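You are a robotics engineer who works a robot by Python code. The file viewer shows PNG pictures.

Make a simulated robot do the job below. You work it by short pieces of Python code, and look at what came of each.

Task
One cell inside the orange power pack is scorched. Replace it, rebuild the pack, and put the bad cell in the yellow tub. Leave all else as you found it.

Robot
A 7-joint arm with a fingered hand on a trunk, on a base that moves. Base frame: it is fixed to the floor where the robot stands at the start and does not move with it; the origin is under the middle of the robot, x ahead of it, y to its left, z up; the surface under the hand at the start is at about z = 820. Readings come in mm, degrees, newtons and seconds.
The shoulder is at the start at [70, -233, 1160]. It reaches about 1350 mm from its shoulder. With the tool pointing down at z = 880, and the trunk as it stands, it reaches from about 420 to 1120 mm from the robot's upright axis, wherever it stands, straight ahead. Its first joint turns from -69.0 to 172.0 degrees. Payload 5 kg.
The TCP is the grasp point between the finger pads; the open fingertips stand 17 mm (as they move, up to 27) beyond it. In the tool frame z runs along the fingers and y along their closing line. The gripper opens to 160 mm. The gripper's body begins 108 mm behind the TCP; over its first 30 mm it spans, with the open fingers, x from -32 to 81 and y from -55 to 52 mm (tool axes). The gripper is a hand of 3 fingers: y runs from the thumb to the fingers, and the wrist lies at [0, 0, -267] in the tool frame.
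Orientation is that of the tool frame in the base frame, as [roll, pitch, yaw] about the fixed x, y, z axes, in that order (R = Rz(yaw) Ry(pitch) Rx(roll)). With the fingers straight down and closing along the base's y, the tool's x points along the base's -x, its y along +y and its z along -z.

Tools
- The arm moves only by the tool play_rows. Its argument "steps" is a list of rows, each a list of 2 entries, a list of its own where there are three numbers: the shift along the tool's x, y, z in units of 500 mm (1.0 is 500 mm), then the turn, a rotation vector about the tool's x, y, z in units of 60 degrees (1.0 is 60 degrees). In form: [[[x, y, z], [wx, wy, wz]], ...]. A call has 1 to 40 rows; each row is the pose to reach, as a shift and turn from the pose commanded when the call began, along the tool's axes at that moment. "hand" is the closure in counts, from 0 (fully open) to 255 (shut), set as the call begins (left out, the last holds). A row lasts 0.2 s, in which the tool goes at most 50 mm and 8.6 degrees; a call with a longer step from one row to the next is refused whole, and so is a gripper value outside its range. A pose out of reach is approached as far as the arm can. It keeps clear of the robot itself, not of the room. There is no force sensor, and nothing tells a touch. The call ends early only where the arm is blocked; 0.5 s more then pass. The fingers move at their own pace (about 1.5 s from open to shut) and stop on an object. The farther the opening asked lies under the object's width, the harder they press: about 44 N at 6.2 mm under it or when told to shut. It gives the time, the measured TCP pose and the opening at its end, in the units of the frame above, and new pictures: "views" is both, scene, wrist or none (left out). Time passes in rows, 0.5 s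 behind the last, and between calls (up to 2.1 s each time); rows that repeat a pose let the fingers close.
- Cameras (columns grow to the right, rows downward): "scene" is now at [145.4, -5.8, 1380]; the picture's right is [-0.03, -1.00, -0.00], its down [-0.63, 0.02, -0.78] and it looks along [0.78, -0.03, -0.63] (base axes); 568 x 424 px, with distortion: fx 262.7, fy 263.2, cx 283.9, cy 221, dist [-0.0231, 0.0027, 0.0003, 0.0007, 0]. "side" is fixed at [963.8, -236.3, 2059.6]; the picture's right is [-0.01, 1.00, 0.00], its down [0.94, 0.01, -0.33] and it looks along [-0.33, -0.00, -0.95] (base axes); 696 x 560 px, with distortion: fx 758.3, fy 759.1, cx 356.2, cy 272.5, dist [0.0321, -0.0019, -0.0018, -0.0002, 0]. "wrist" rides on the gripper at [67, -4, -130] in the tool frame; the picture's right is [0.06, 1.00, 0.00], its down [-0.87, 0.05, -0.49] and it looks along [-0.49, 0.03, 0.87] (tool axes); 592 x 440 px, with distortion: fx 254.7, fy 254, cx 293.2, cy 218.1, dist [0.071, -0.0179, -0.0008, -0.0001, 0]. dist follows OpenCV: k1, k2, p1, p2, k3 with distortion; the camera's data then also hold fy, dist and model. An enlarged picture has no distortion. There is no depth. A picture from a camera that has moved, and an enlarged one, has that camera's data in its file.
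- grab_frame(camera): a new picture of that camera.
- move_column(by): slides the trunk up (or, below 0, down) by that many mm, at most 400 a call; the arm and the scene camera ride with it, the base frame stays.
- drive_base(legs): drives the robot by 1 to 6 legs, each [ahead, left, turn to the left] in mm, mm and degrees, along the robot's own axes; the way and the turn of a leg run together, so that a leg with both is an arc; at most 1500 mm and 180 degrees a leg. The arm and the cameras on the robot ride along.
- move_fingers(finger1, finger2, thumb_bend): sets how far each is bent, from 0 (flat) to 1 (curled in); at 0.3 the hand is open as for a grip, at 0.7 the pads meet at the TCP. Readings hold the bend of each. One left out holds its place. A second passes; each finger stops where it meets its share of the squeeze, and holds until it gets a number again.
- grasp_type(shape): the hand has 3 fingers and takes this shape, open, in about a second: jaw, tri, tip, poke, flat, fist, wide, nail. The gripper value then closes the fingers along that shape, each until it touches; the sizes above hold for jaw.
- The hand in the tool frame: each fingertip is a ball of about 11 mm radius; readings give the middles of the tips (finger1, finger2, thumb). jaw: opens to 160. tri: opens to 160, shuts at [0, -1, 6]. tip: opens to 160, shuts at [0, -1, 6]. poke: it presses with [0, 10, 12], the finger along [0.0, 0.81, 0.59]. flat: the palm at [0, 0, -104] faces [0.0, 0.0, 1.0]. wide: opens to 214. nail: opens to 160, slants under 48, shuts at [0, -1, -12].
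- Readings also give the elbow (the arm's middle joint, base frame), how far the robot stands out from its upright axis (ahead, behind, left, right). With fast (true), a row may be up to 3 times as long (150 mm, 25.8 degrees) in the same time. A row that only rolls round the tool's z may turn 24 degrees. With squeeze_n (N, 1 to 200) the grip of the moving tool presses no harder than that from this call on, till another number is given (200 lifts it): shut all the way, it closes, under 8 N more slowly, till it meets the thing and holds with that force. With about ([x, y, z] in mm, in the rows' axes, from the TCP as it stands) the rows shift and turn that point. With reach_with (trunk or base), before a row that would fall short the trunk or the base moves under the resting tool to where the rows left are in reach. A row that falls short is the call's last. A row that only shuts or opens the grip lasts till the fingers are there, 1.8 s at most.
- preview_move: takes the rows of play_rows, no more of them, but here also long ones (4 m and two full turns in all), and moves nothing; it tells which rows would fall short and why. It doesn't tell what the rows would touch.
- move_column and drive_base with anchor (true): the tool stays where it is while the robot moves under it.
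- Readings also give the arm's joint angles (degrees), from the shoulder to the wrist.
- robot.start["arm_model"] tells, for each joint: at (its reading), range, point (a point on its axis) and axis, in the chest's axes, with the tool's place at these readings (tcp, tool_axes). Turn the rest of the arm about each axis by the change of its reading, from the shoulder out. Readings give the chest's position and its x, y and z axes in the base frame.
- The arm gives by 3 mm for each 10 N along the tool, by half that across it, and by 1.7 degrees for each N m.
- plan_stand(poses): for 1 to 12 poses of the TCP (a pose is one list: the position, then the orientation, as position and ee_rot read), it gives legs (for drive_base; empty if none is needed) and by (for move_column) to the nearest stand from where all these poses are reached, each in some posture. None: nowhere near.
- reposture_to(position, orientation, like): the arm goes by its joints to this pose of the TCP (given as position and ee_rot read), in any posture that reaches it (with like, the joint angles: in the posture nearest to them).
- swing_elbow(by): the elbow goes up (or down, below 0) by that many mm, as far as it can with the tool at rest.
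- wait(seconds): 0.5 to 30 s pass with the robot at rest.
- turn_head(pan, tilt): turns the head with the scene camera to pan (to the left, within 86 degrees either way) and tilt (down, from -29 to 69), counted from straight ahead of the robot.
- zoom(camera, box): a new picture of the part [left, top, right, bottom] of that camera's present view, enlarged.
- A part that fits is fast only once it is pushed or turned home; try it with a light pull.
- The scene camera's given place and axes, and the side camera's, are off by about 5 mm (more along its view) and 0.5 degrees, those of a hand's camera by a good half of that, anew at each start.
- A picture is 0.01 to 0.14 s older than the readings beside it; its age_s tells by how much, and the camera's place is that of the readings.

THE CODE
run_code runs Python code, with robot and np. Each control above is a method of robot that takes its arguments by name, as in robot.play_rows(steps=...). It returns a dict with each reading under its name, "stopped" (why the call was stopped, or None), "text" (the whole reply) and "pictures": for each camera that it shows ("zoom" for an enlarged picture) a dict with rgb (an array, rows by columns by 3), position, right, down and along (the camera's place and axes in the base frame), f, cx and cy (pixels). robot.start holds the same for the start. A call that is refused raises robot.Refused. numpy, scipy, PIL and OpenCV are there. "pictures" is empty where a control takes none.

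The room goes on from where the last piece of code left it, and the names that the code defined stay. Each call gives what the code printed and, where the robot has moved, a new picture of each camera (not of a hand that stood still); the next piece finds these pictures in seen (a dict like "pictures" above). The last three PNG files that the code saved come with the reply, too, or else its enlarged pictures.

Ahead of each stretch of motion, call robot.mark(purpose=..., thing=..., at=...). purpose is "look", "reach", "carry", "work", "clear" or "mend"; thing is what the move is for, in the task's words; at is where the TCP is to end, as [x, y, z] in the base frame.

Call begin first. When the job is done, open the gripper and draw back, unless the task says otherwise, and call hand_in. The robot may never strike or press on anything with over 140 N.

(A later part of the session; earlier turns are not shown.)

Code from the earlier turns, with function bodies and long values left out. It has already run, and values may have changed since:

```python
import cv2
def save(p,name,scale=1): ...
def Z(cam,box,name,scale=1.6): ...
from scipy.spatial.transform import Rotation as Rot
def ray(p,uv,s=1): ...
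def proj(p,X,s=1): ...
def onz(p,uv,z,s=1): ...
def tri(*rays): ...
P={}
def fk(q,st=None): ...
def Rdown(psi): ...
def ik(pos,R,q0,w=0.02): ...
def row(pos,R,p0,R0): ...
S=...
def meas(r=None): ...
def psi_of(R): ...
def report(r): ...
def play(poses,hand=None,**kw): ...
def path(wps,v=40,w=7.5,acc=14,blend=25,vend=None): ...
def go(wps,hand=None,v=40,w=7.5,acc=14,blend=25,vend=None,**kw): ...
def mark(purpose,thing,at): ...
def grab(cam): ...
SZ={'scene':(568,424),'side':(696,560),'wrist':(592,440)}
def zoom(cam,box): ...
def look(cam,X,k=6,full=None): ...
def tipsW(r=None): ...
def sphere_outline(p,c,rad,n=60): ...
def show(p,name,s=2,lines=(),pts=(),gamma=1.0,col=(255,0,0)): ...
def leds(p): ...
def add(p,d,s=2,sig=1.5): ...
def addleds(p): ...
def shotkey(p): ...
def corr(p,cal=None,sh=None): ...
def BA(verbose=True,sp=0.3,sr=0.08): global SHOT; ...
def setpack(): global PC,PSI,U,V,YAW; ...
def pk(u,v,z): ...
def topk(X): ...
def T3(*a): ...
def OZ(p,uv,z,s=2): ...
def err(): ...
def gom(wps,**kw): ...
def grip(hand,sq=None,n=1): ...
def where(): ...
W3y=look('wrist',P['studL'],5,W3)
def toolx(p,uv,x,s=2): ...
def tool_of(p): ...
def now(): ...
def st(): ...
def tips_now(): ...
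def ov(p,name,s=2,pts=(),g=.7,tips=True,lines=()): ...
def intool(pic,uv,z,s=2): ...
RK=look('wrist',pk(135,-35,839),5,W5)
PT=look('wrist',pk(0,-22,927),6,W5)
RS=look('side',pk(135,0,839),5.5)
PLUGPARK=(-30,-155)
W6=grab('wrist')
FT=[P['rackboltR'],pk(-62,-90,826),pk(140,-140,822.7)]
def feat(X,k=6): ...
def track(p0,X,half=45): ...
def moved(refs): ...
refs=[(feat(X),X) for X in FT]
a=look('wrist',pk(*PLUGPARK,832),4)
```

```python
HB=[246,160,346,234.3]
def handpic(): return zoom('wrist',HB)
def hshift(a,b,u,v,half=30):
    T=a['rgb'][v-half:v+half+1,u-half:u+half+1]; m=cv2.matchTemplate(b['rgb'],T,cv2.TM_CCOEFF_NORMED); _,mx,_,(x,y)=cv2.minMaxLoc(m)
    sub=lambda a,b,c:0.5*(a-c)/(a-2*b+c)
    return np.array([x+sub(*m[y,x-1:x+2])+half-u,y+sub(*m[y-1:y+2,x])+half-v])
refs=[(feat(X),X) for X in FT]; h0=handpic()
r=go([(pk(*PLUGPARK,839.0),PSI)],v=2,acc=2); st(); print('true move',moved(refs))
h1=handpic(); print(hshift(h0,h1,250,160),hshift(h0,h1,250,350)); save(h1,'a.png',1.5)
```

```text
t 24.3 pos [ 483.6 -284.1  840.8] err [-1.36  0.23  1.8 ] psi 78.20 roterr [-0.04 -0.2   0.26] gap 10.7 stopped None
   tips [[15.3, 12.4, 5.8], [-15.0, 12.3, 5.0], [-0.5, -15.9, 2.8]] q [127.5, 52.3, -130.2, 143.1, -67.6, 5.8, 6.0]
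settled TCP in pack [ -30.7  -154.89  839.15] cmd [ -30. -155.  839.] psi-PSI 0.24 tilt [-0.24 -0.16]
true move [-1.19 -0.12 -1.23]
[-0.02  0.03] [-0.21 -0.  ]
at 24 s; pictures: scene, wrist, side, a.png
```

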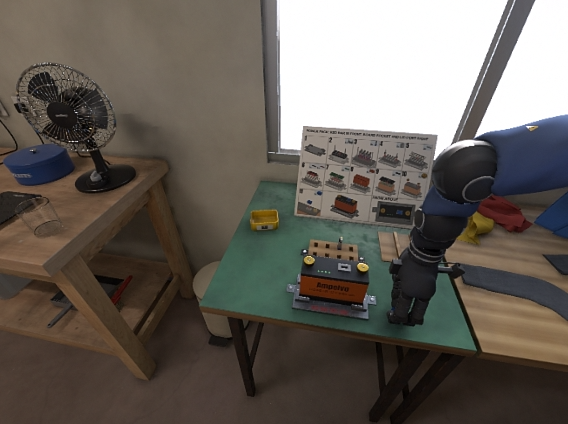

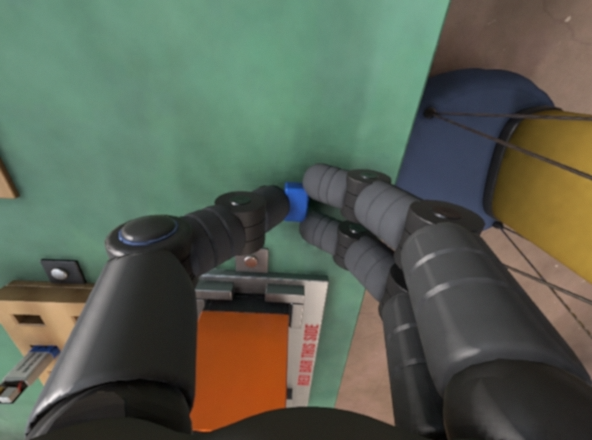

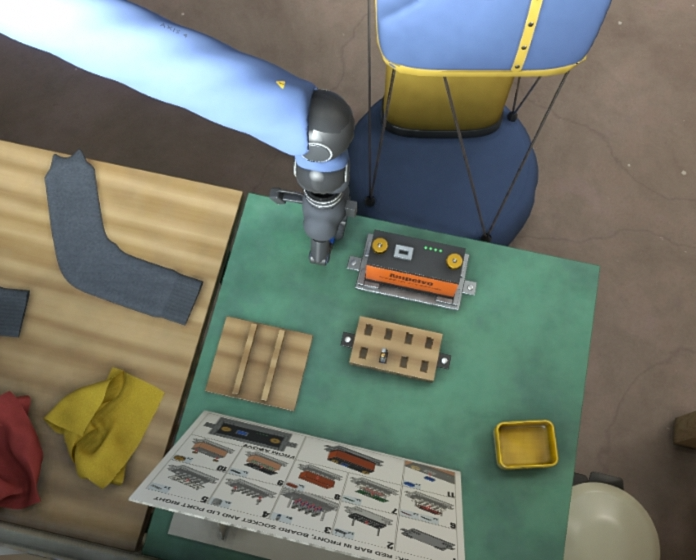

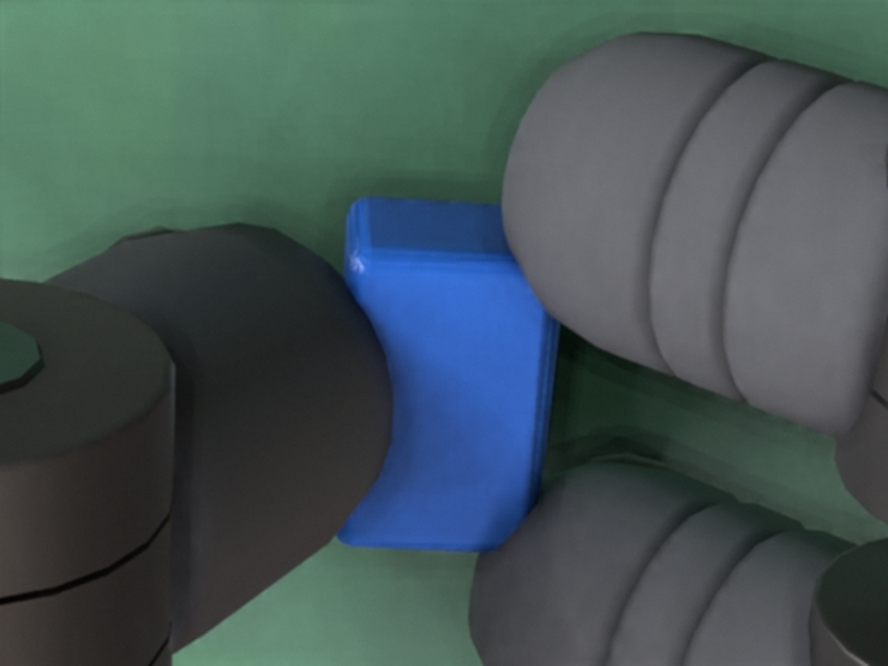

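```python
print('at rest',moved(refs))
refs=[(feat(X),X) for X in FT]; h0=handpic()
r=go([(pk(*PLUGPARK,837.3),PSI)],v=2,acc=2); st(); print('true move',moved(refs))
h1=handpic(); print(hshift(h0,h1,250,160),hshift(h0,h1,250,350),hshift(h0,h1,400,50),hshift(h0,h1,150,170)); save(h1,'a.png',1.5)
```

```text
at rest [-1.2  -0.12 -1.23]
t 25.0 pos [ 485.5 -283.6  839. ] err [0.54 0.73 1.7 ] psi 78.20 roterr [-0.14 -0.18  0.26] gap 10.8 stopped None
   tips [[15.3, 12.4, 5.8], [-15.0, 12.3, 5.0], [-0.5, -15.9, 2.8]] q [127.3, 52.2, -130.1, 143.0, -67.5, 5.7, 6.0]
settled TCP in pack [ -29.39 -153.5   839.49] cmd [ -30.  -155.   837.3] psi-PSI 0.21 tilt [-0.29 -0.13]
true move [ 0.9   0.34 -0.56]
[0.37 0.58] [0.29 0.9 ] [0.33 0.09] [0.46 0.26]
at 25 s; pictures: scene, wrist, side, a.png
```

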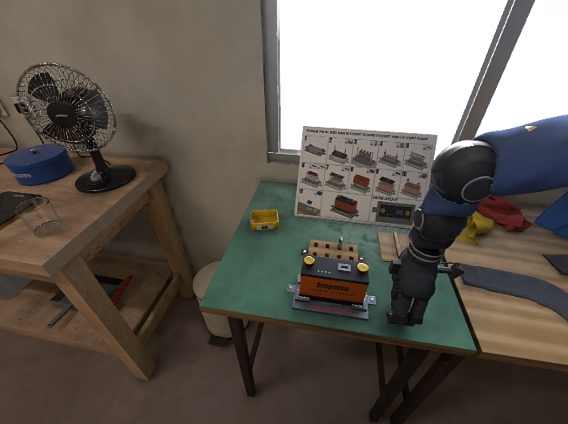

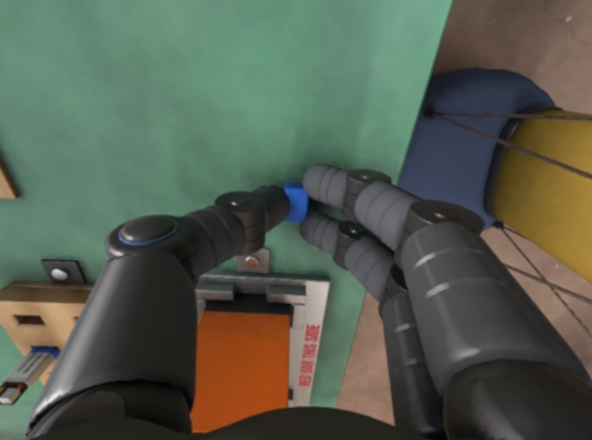

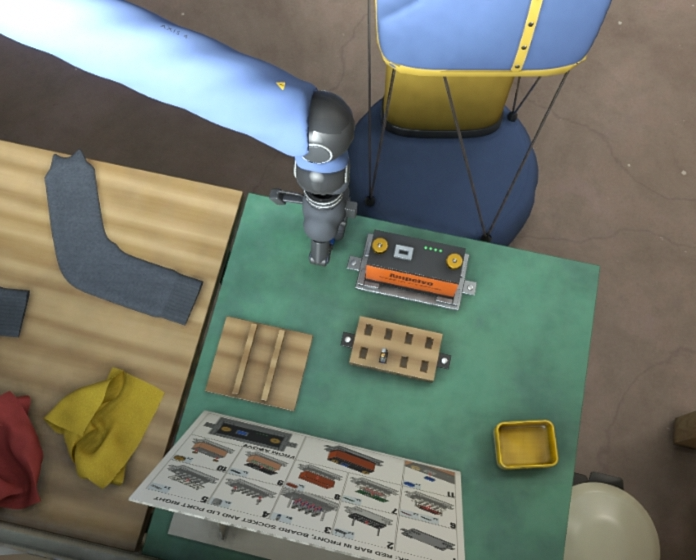

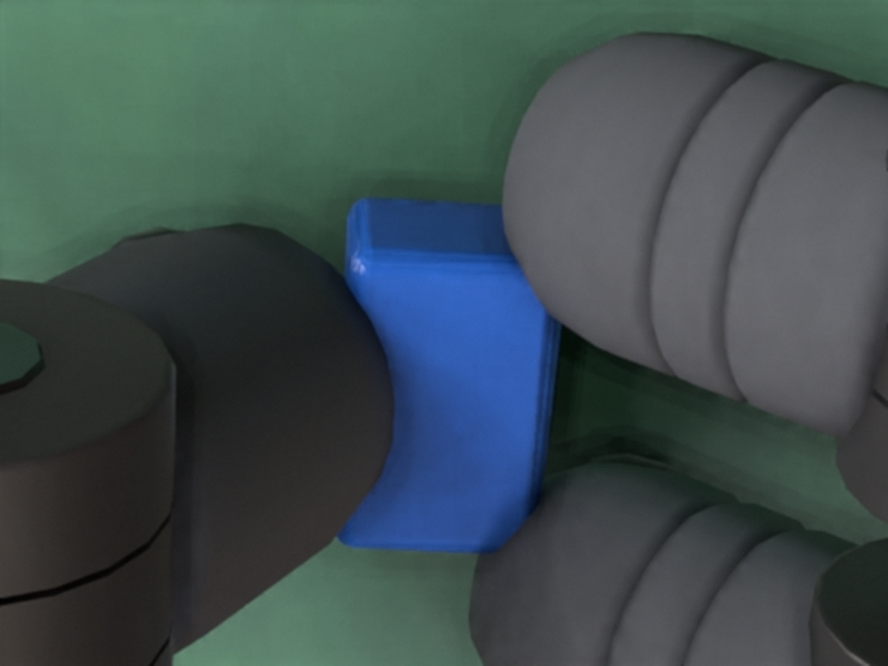

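```python
mark('clear','blue plug',pk(*PLUGPARK,900))
r=grip(208)
a=look('wrist',pk(*PLUGPARK,832),4); ov(a,'a.png',tips=True)
```

```text
t 26.5 pos [ 484.8 -282.   837.4] err [-0.16  2.33  0.1 ] psi 78.20 roterr [-0.02 -0.1   0.26] gap 26.0 stopped None
   tips [[14.9, 18.6, 3.4], [-15.2, 18.0, 3.7], [0.1, -13.9, -0.1]] q [127.1, 52.2, -130.2, 143.0, -67.5, 5.5, 6.0]
at 27 s; pictures: scene, wrist, side, a.png
```

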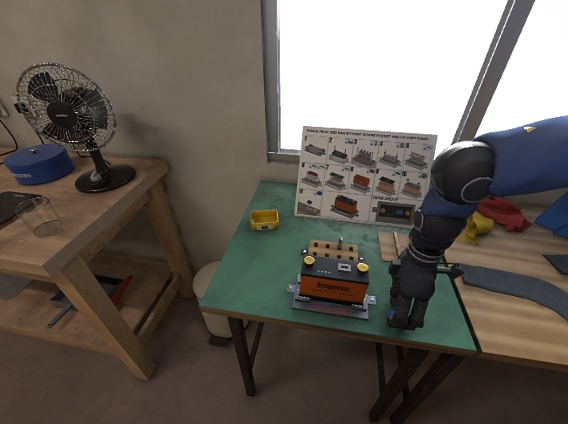

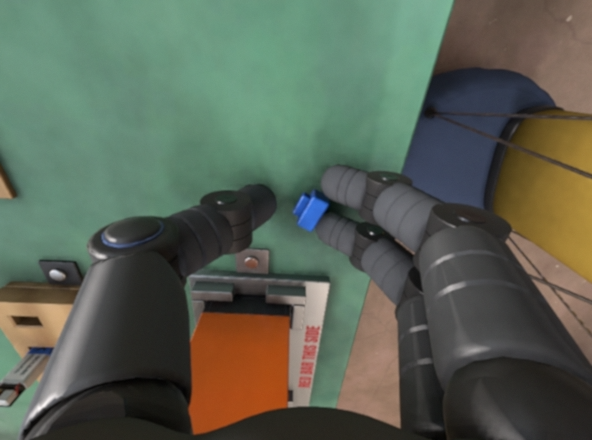

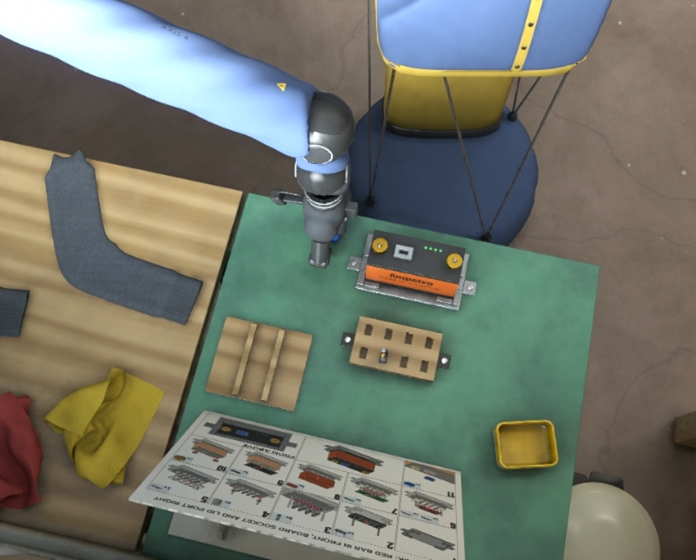

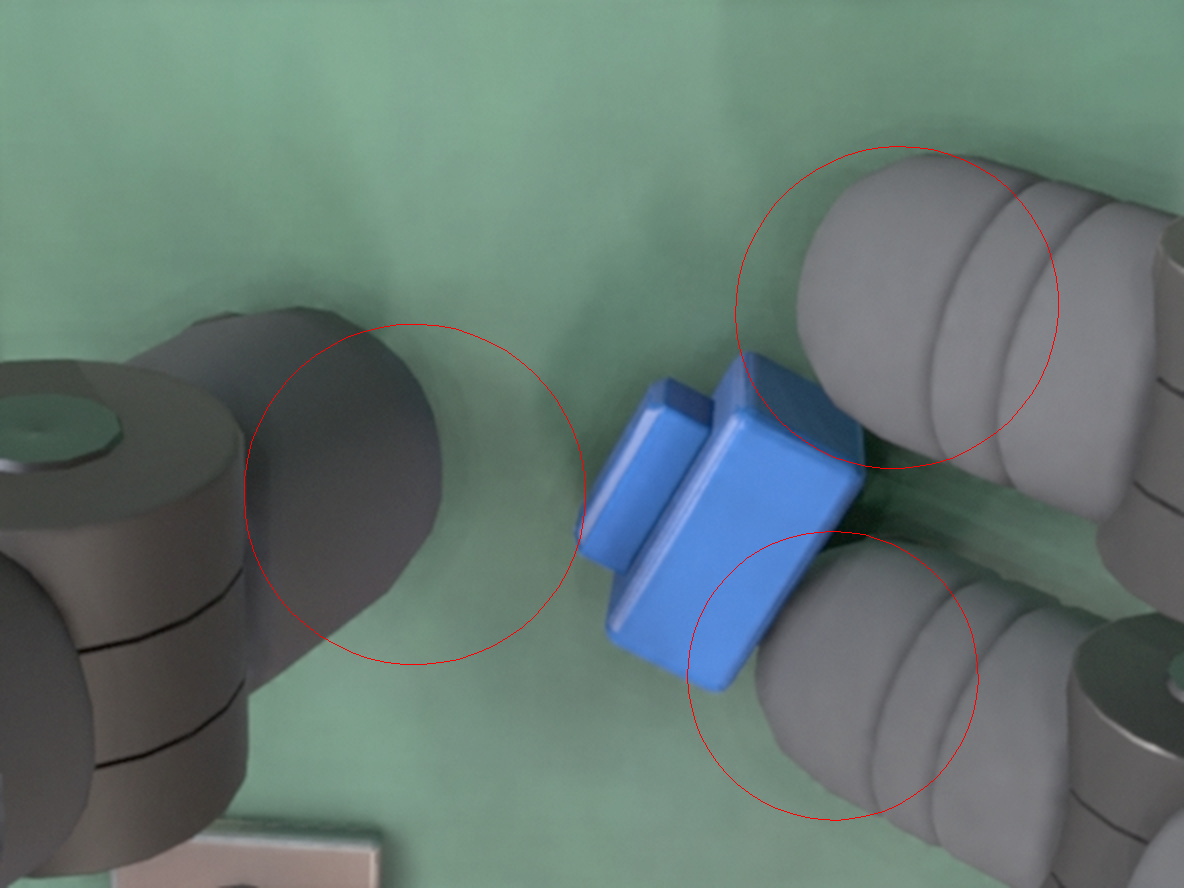

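```python
print('nut top z',[OZ(W3y,(620,337),z) for z in (933,934,935)],'bottom',OZ(W3y,(620,243),920.5))
def about(c,psi,off):
    R=Rdown(psi); return np.array(c,float)-R@np.array([off[0],off[1],0])
NOFF=(0,2.0)
STUD={'L':pk(0.3,60.2,0),'R':pk(0.3,-59.8,0)}
tgt=about(STUD['L']+[0,0,958],-60,NOFF)
print(robot.preview_move(steps=[row(pk(-30,-155,960),Rdown(PSI),S['p'],S['R']),row(tgt,Rdown(-60),S['p'],S['R']),row(tgt-[0,0,20],Rdown(-60),S['p'],S['R']),row(tgt-[0,0,20],Rdown(100),S['p'],S['R']),row(tgt-[0,0,20],Rdown(250),S['p'],S['R'])])['text'])
mark('reach','left nut of the power pack',tgt-[0,0,18])
r=go([(pk(-30,-155,880),PSI),(pk(-27,-145,972),PSI-25),(pk(-3,35,975),-45),(tgt,-60)],hand=196,v=44,w=8.3,acc=14,blend=18); st()
W7=grab('wrist'); a=look('wrist',STUD['L']+[0,0,930],3,W7); ov(a,'a.png',pts=[P['studL']])
b=look('scene',STUD['L']+[0,0,945],6); ov(b,'b.png',pts=[P['studL']],g=.6)
```

```text
nut top z [array([ -0.19,  49.18, 933.  ]), array([ -0.14,  48.17, 934.  ]), array([ -0.09,  47.17, 935.  ])] bottom [ -0.18  51.93 920.5 ]
every row is in reach
fingertips at the last pose, as now bent (base frame): [[586.0, -74.0, 933.0], [575.0, -102.0, 933.0], [532.0, -71.0, 934.0]]
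t 31.6 pos [558.1 -80.1 959.7] err [0.26 1.12 1.7 ] psi -60.00 roterr [-0.04 -0.14  0.  ] gap 36.8 stopped None
   tips [[15.5, 28.9, 6.2], [-15.3, 29.2, 5.8], [0.5, -30.8, 4.9]] q [129.2, 29.1, -114.9, 130.7, -64.9, 22.5, 159.0]
settled TCP in pack [ -2.84  59.83 958.8 ] cmd [ -1.18  58.86 958.  ] psi-PSI -137.89 tilt [ 0.01 -0.02]
at 32 s; pictures: scene, wrist, side, a.png, b.png
```

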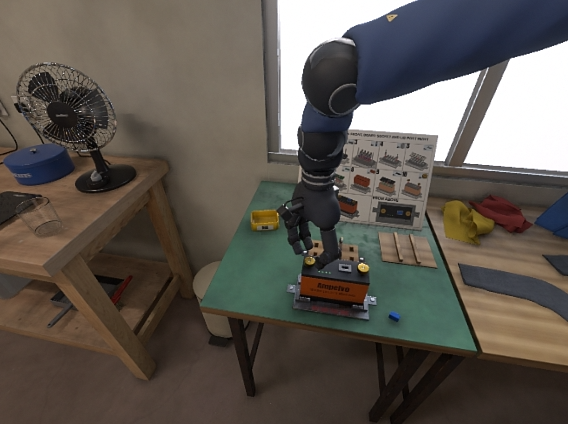

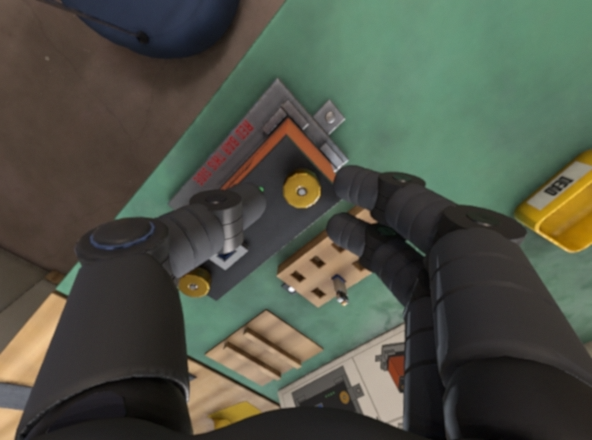

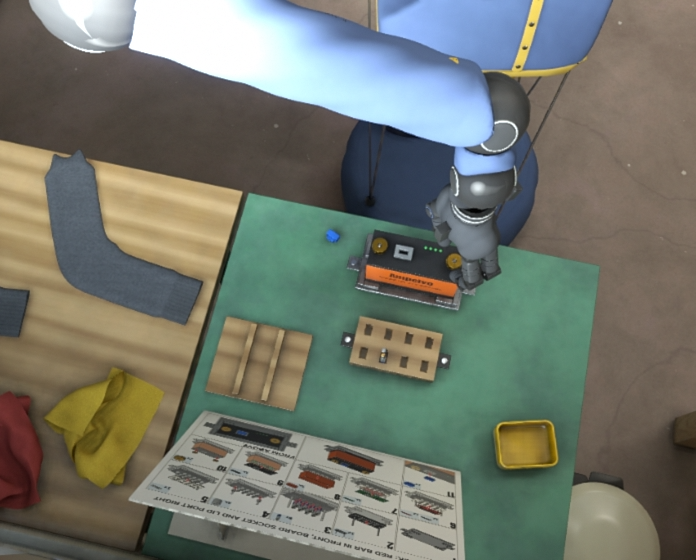

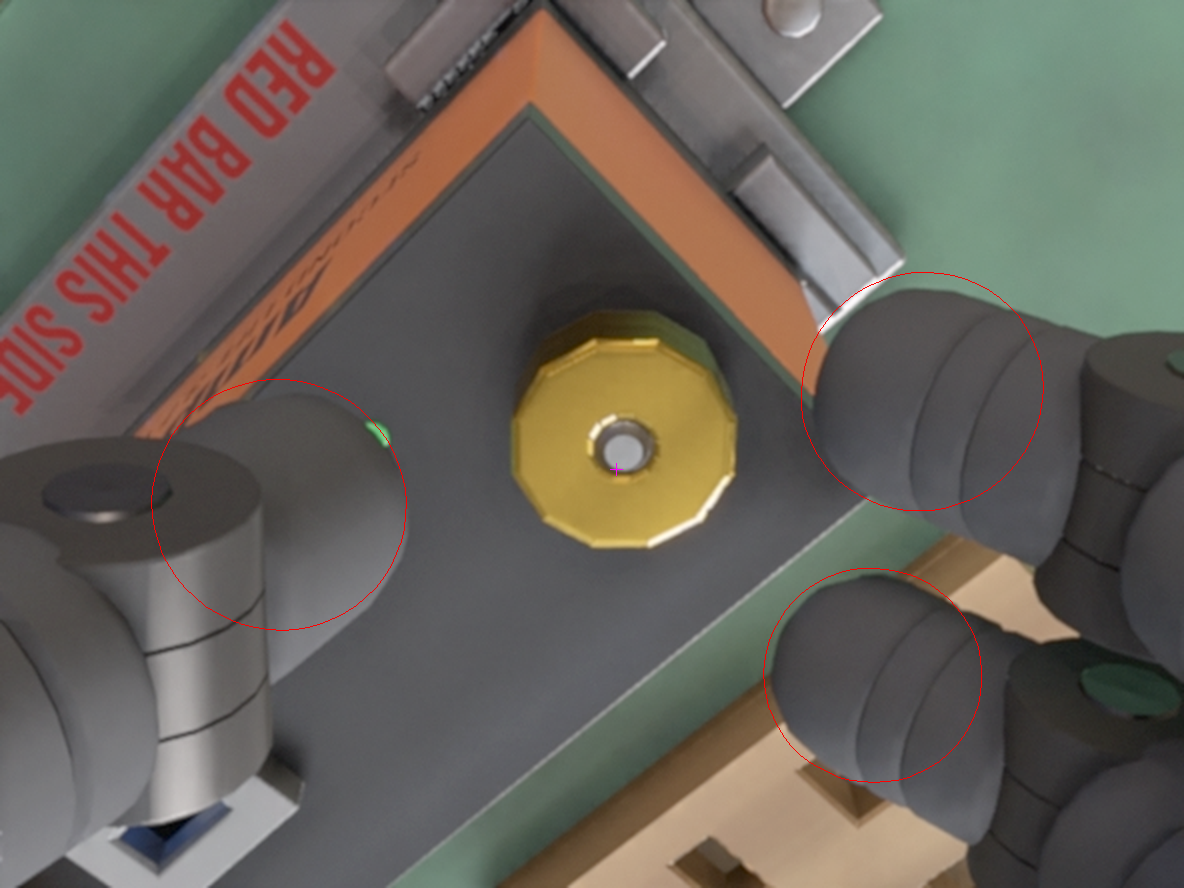

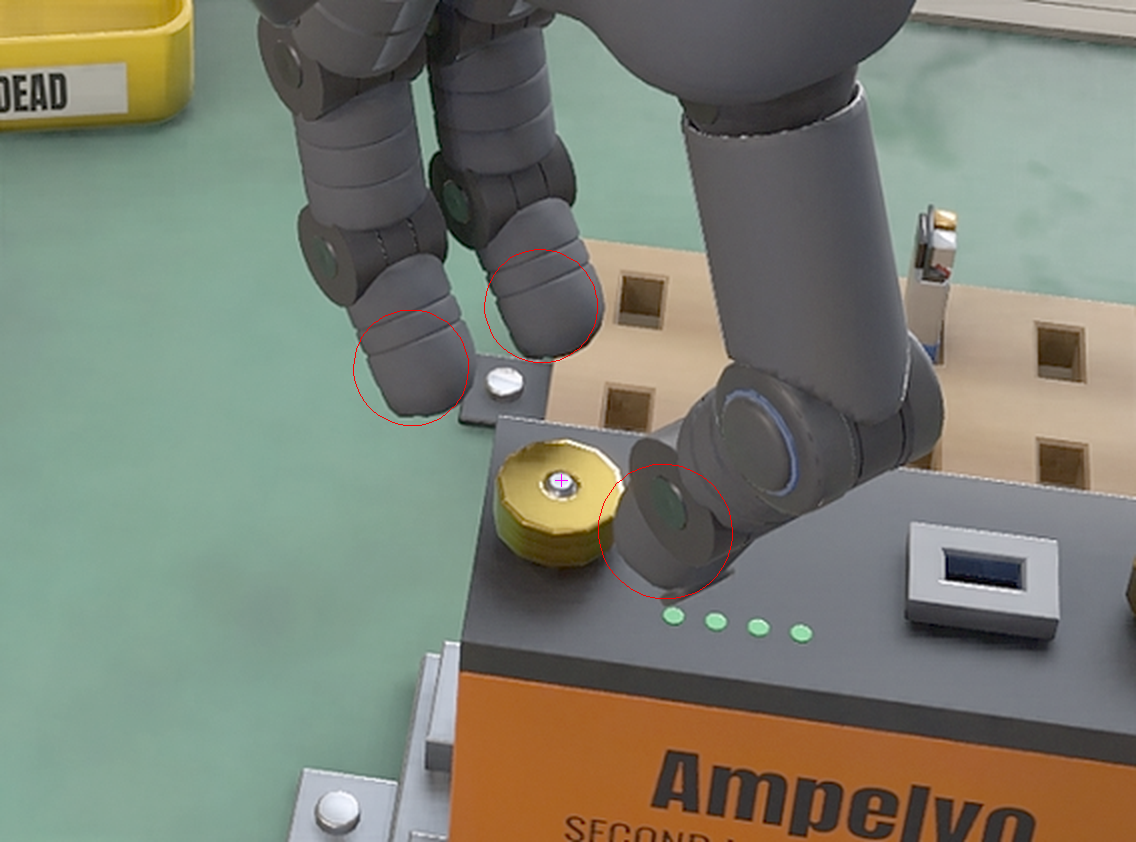

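```python
for z in (22,23,24): print(intool(a,(623,452),z))
W7a=a; add(W7a,{'boltL':(793,12),'studL2':(623,452)}); add(b,{'studL2':(561,481),'boltL':(337,811),'rackboltL':(504,381)})
def studpix(p,X,rad=9):
    # centre of the flat, light-grey stud tip near X
    q=corr(p); u,v=proj(q,X)[0]; return u,v
sL=look('side',P['studR']+[0,55,0],5.2); ov(sL,'a.png',tips=False,pts=[P['studL'],P['studR']],g=1)
a=look('wrist',pk(125,10,839),4,W7); ov(a,'b.png',tips=False,pts=[P[k] for k in P if k.startswith('rack')],g=1); W7b=a
```

```text
[ 0.82  2.62 22.  ]
[ 0.39  2.68 23.  ]
[-0.05  2.74 24.  ]
at 32 s; pictures: a.png, b.png
```

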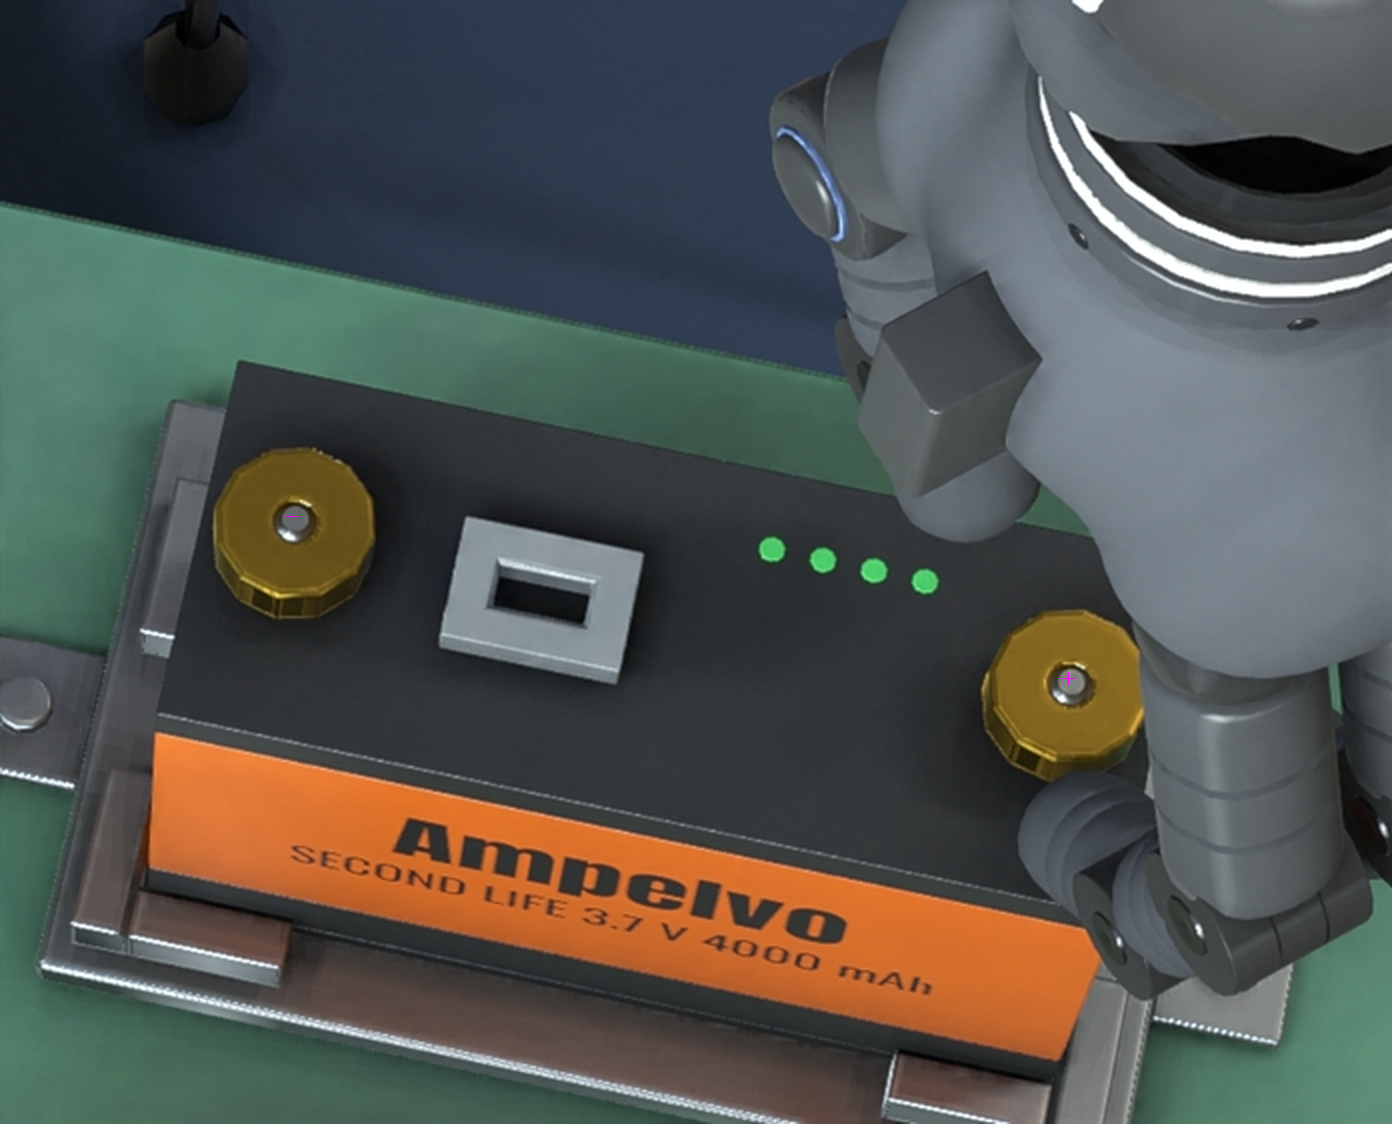

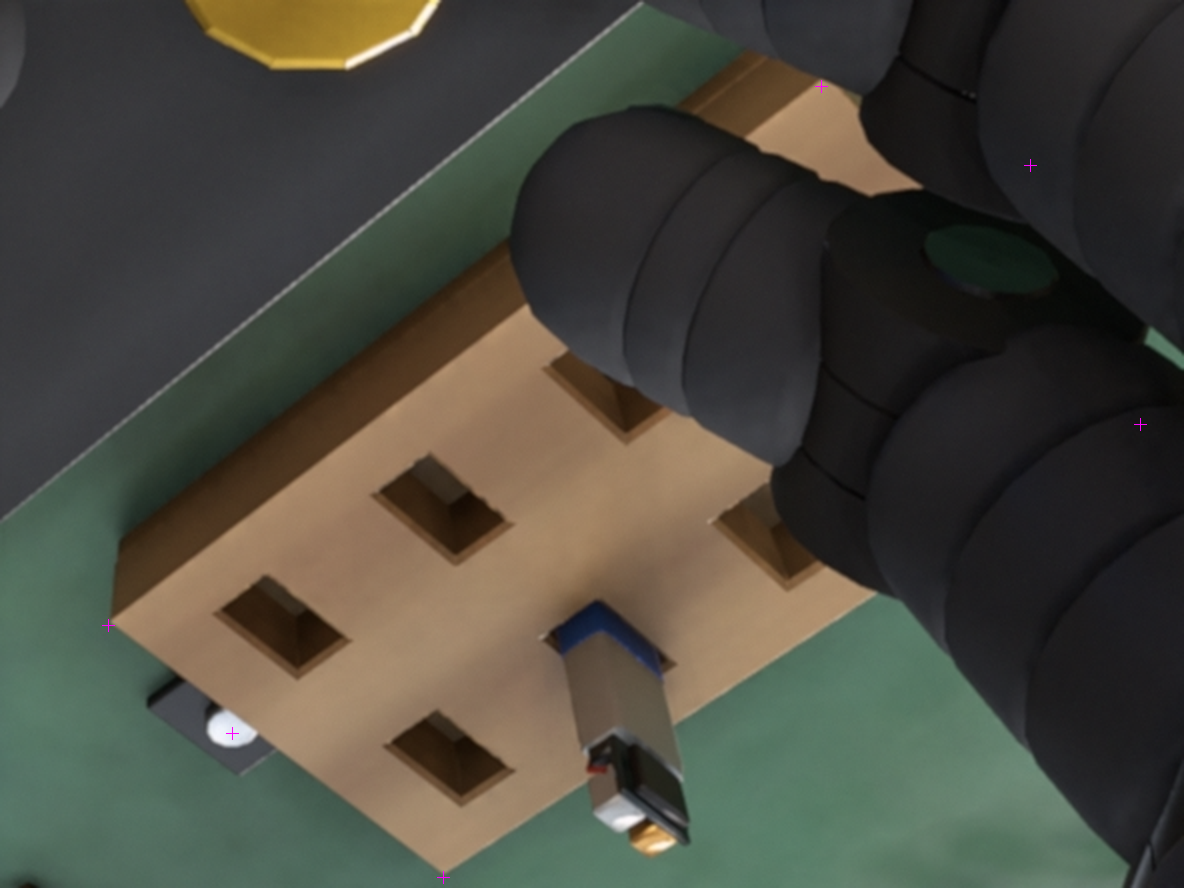

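```python
STUD={'L':pk(0.4,60.5,0),'R':pk(0.3,-59.6,0)}
r=go([(about(STUD['L']+[0,0,939.8],-60,NOFF),-60)],v=8,acc=4); 
r=grip(255,22); st()
a=look('wrist',STUD['L']+[0,0,932],4); ov(a,'a.png',pts=[P['studL']]); N0=a
sL=look('side',P['studR']+[0,55,0],5.2); ov(sL,'b.png',1.5,tips=False,pts=[P['studL'],P['studR']],g=1)
b=look('scene',STUD['L']+[0,0,935],6); ov(b,'c.png',pts=[P['studL']],g=.6,tips=False)
```

```text
t 32.6 pos [555.9 -79.2 941.5] err [-2.1   1.75  1.7 ] psi -59.90 roterr [-0.17 -0.1   0.1 ] gap 36.8 stopped None
   tips [[15.5, 28.9, 6.2], [-15.3, 29.2, 5.8], [0.5, -30.8, 4.9]] q [127.5, 28.8, -115.3, 130.9, -64.6, 20.5, 159.2]
t 34.1 pos [556.6 -80.7 940. ] err [-1.4   0.25  0.2 ] psi -59.90 roterr [-0.17 -0.1   0.1 ] gap 12.5 stopped None
   tips [[14.4, 14.6, 5.9], [-15.3, 17.0, 6.4], [-0.1, -17.7, 5.0]] q [127.5, 28.8, -115.3, 130.9, -64.6, 20.5, 159.3]
settled TCP in pack [ -2.52  60.51 941.04] cmd [ -1.08  59.16 939.8 ] psi-PSI -137.80 tilt [-0.01 -0.05]
at 34 s; pictures: scene, wrist, side, a.png, b.png, c.png
```

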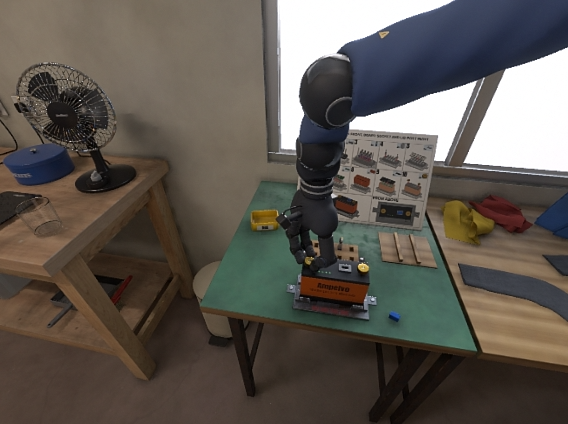

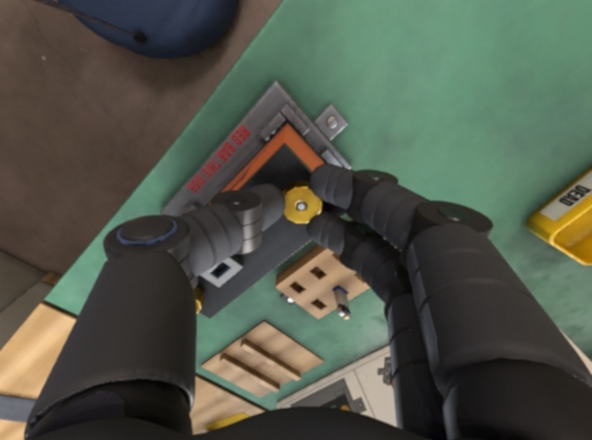

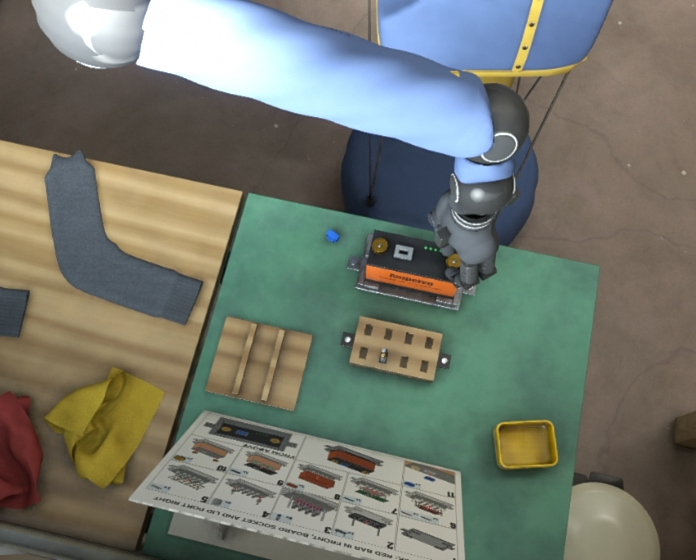

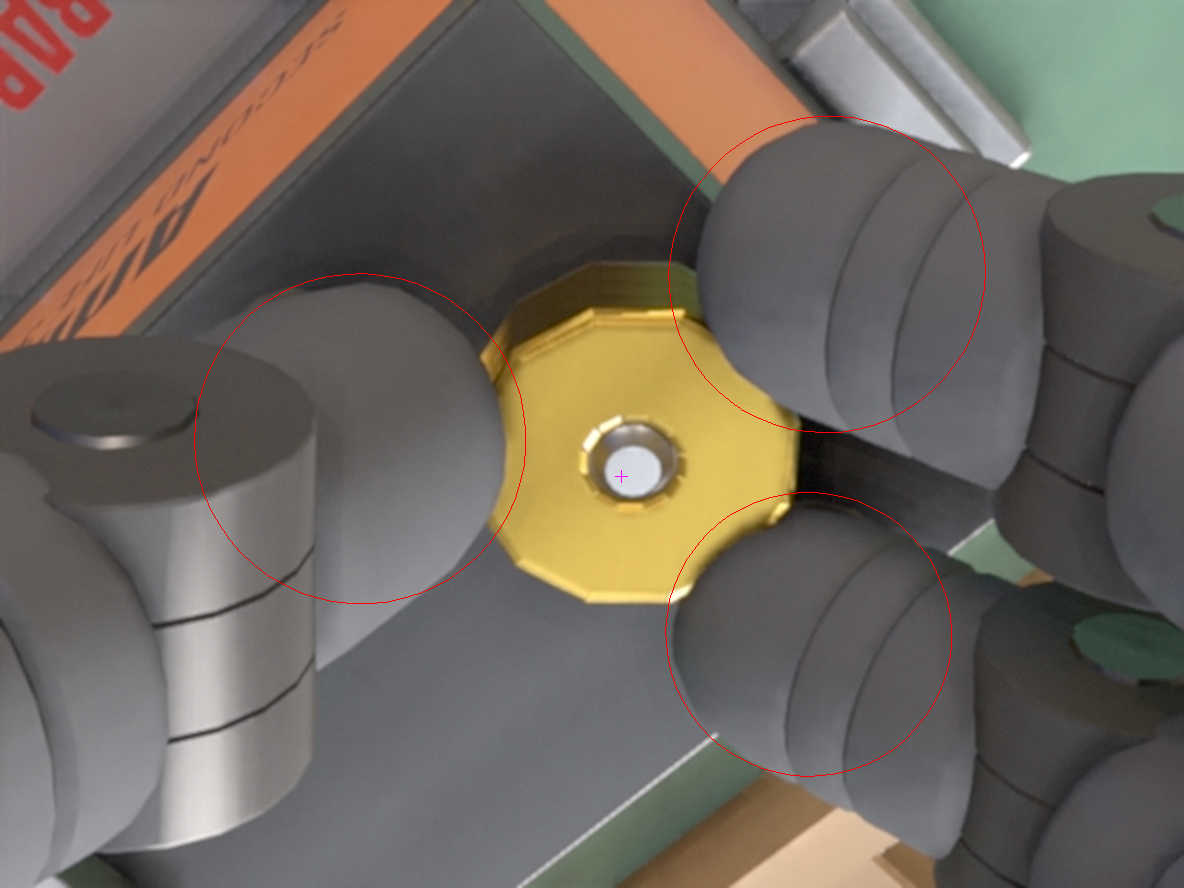

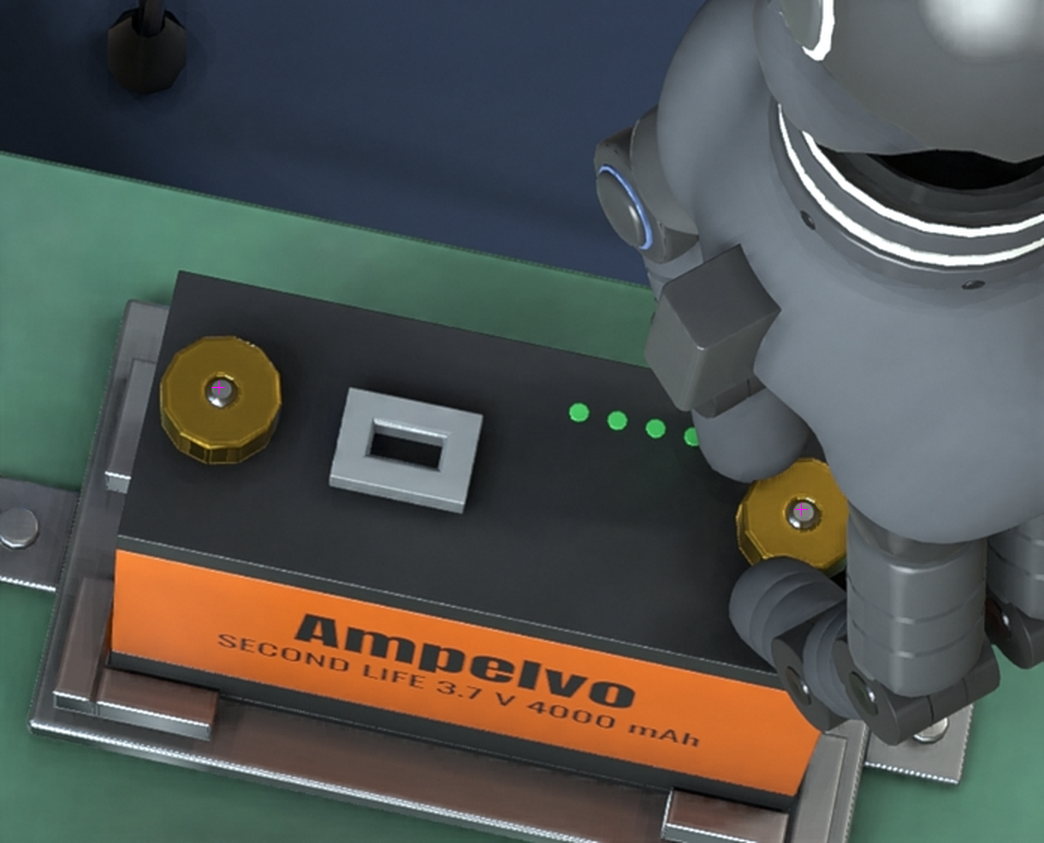

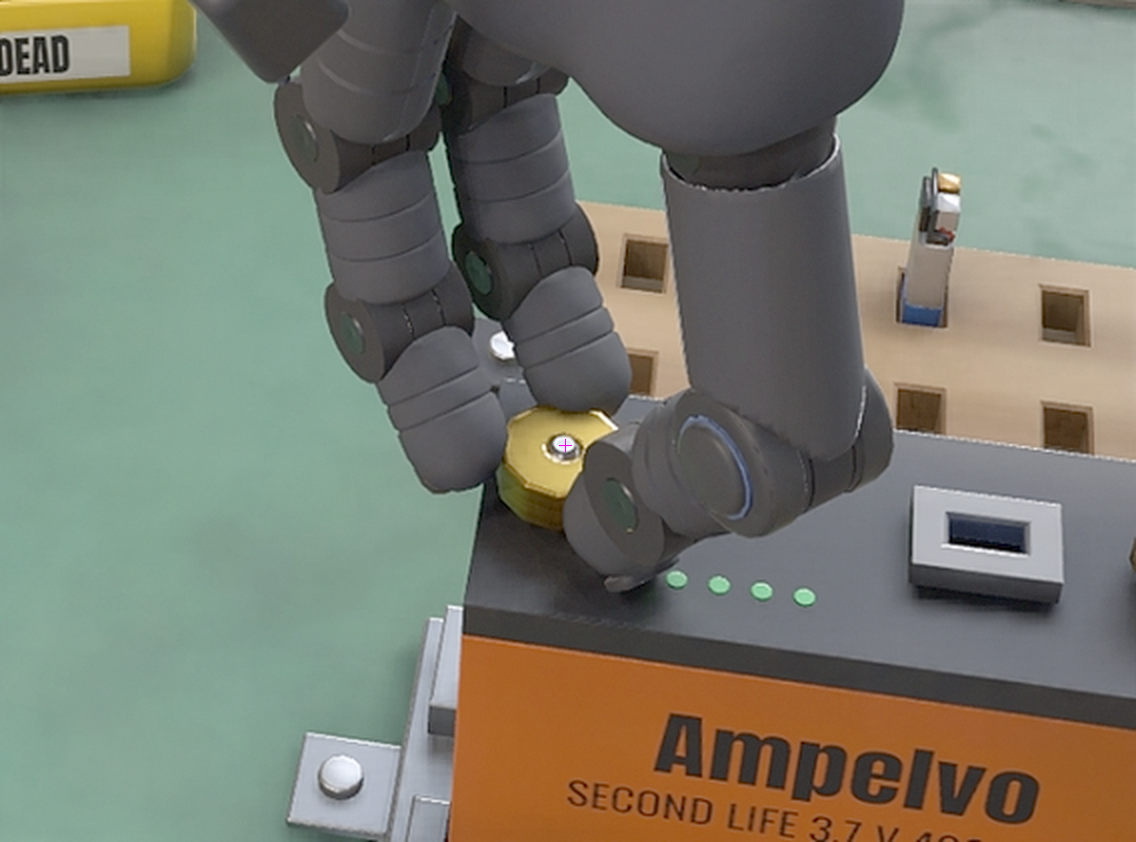

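```python
c=intool(N0,(633,470),5.0); print(c)
S['psi']=-60.0
def turn(dpsi,dz,c,w=16,shift=(0,0,0),hand=None,**kw):
    """turn about the tool point c (x,y) by dpsi (anticlockwise from above), rising dz"""
    p0=S['p'].copy();R0=S['R'].copy(); cc=np.array([c[0],c[1],0]); C=p0+R0@cc
    for wm in (w,8.4):
        n=int(np.ceil(abs(dpsi)/wm))+2
        vel=np.minimum(1,np.minimum((np.arange(n)+1)/3,(n-np.arange(n))/3)); f=np.cumsum(vel)/vel.sum()
        poses=[]
        for a in f:
            R=Rot.from_euler('z',dpsi*a,degrees=True).as_matrix()@R0
            poses.append((C+np.array([0,0,dz])*a+np.array(shift)*a-R@cc,R))
        try:
            for i in range(0,n,40): r=play(poses[i:i+40],hand if i==0 else None,**kw)
            S['psi']+=dpsi; return r
        except robot.Refused as e: print('refused',e)
mark('work','left nut: unscrew',S['p'])
r=turn(90,0.3,c); st()
a=look('wrist',STUD['L']+[0,0,932],4); ov(a,'a.png',pts=[P['studL']],tips=False); N1=a
sL=look('side',P['studR']+[0,55,0],5.2); ov(sL,'b.png',1.5,tips=False,pts=[P['studL'],P['studR']],g=1)
b=look('scene',STUD['L']+[0,0,935],6); ov(b,'c.png',pts=[P['studL']],g=.6,tips=False)
```

```text
[-1.26  2.25  5.  ]
t 36.2 pos [559.1 -81.6 942.2] err [-1.52  1.89  2.1 ] psi 30.10 roterr [-0.09 -0.05  0.1 ] gap 11.8 stopped None
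   tips [[15.0, 12.7, 4.8], [-15.7, 14.8, 5.9], [-0.1, -17.7, 5.0]] q [130.4, 27.9, -119.0, 130.8, -61.2, 21.2, 69.1]
settled TCP in pack [  1.13  57.33 940.28] cmd [  2.01  57.22 940.1 ] psi-PSI -47.81 tilt [-0.16 -0.08]
at 36 s; pictures: scene, wrist, side, a.png, b.png, c.png
```

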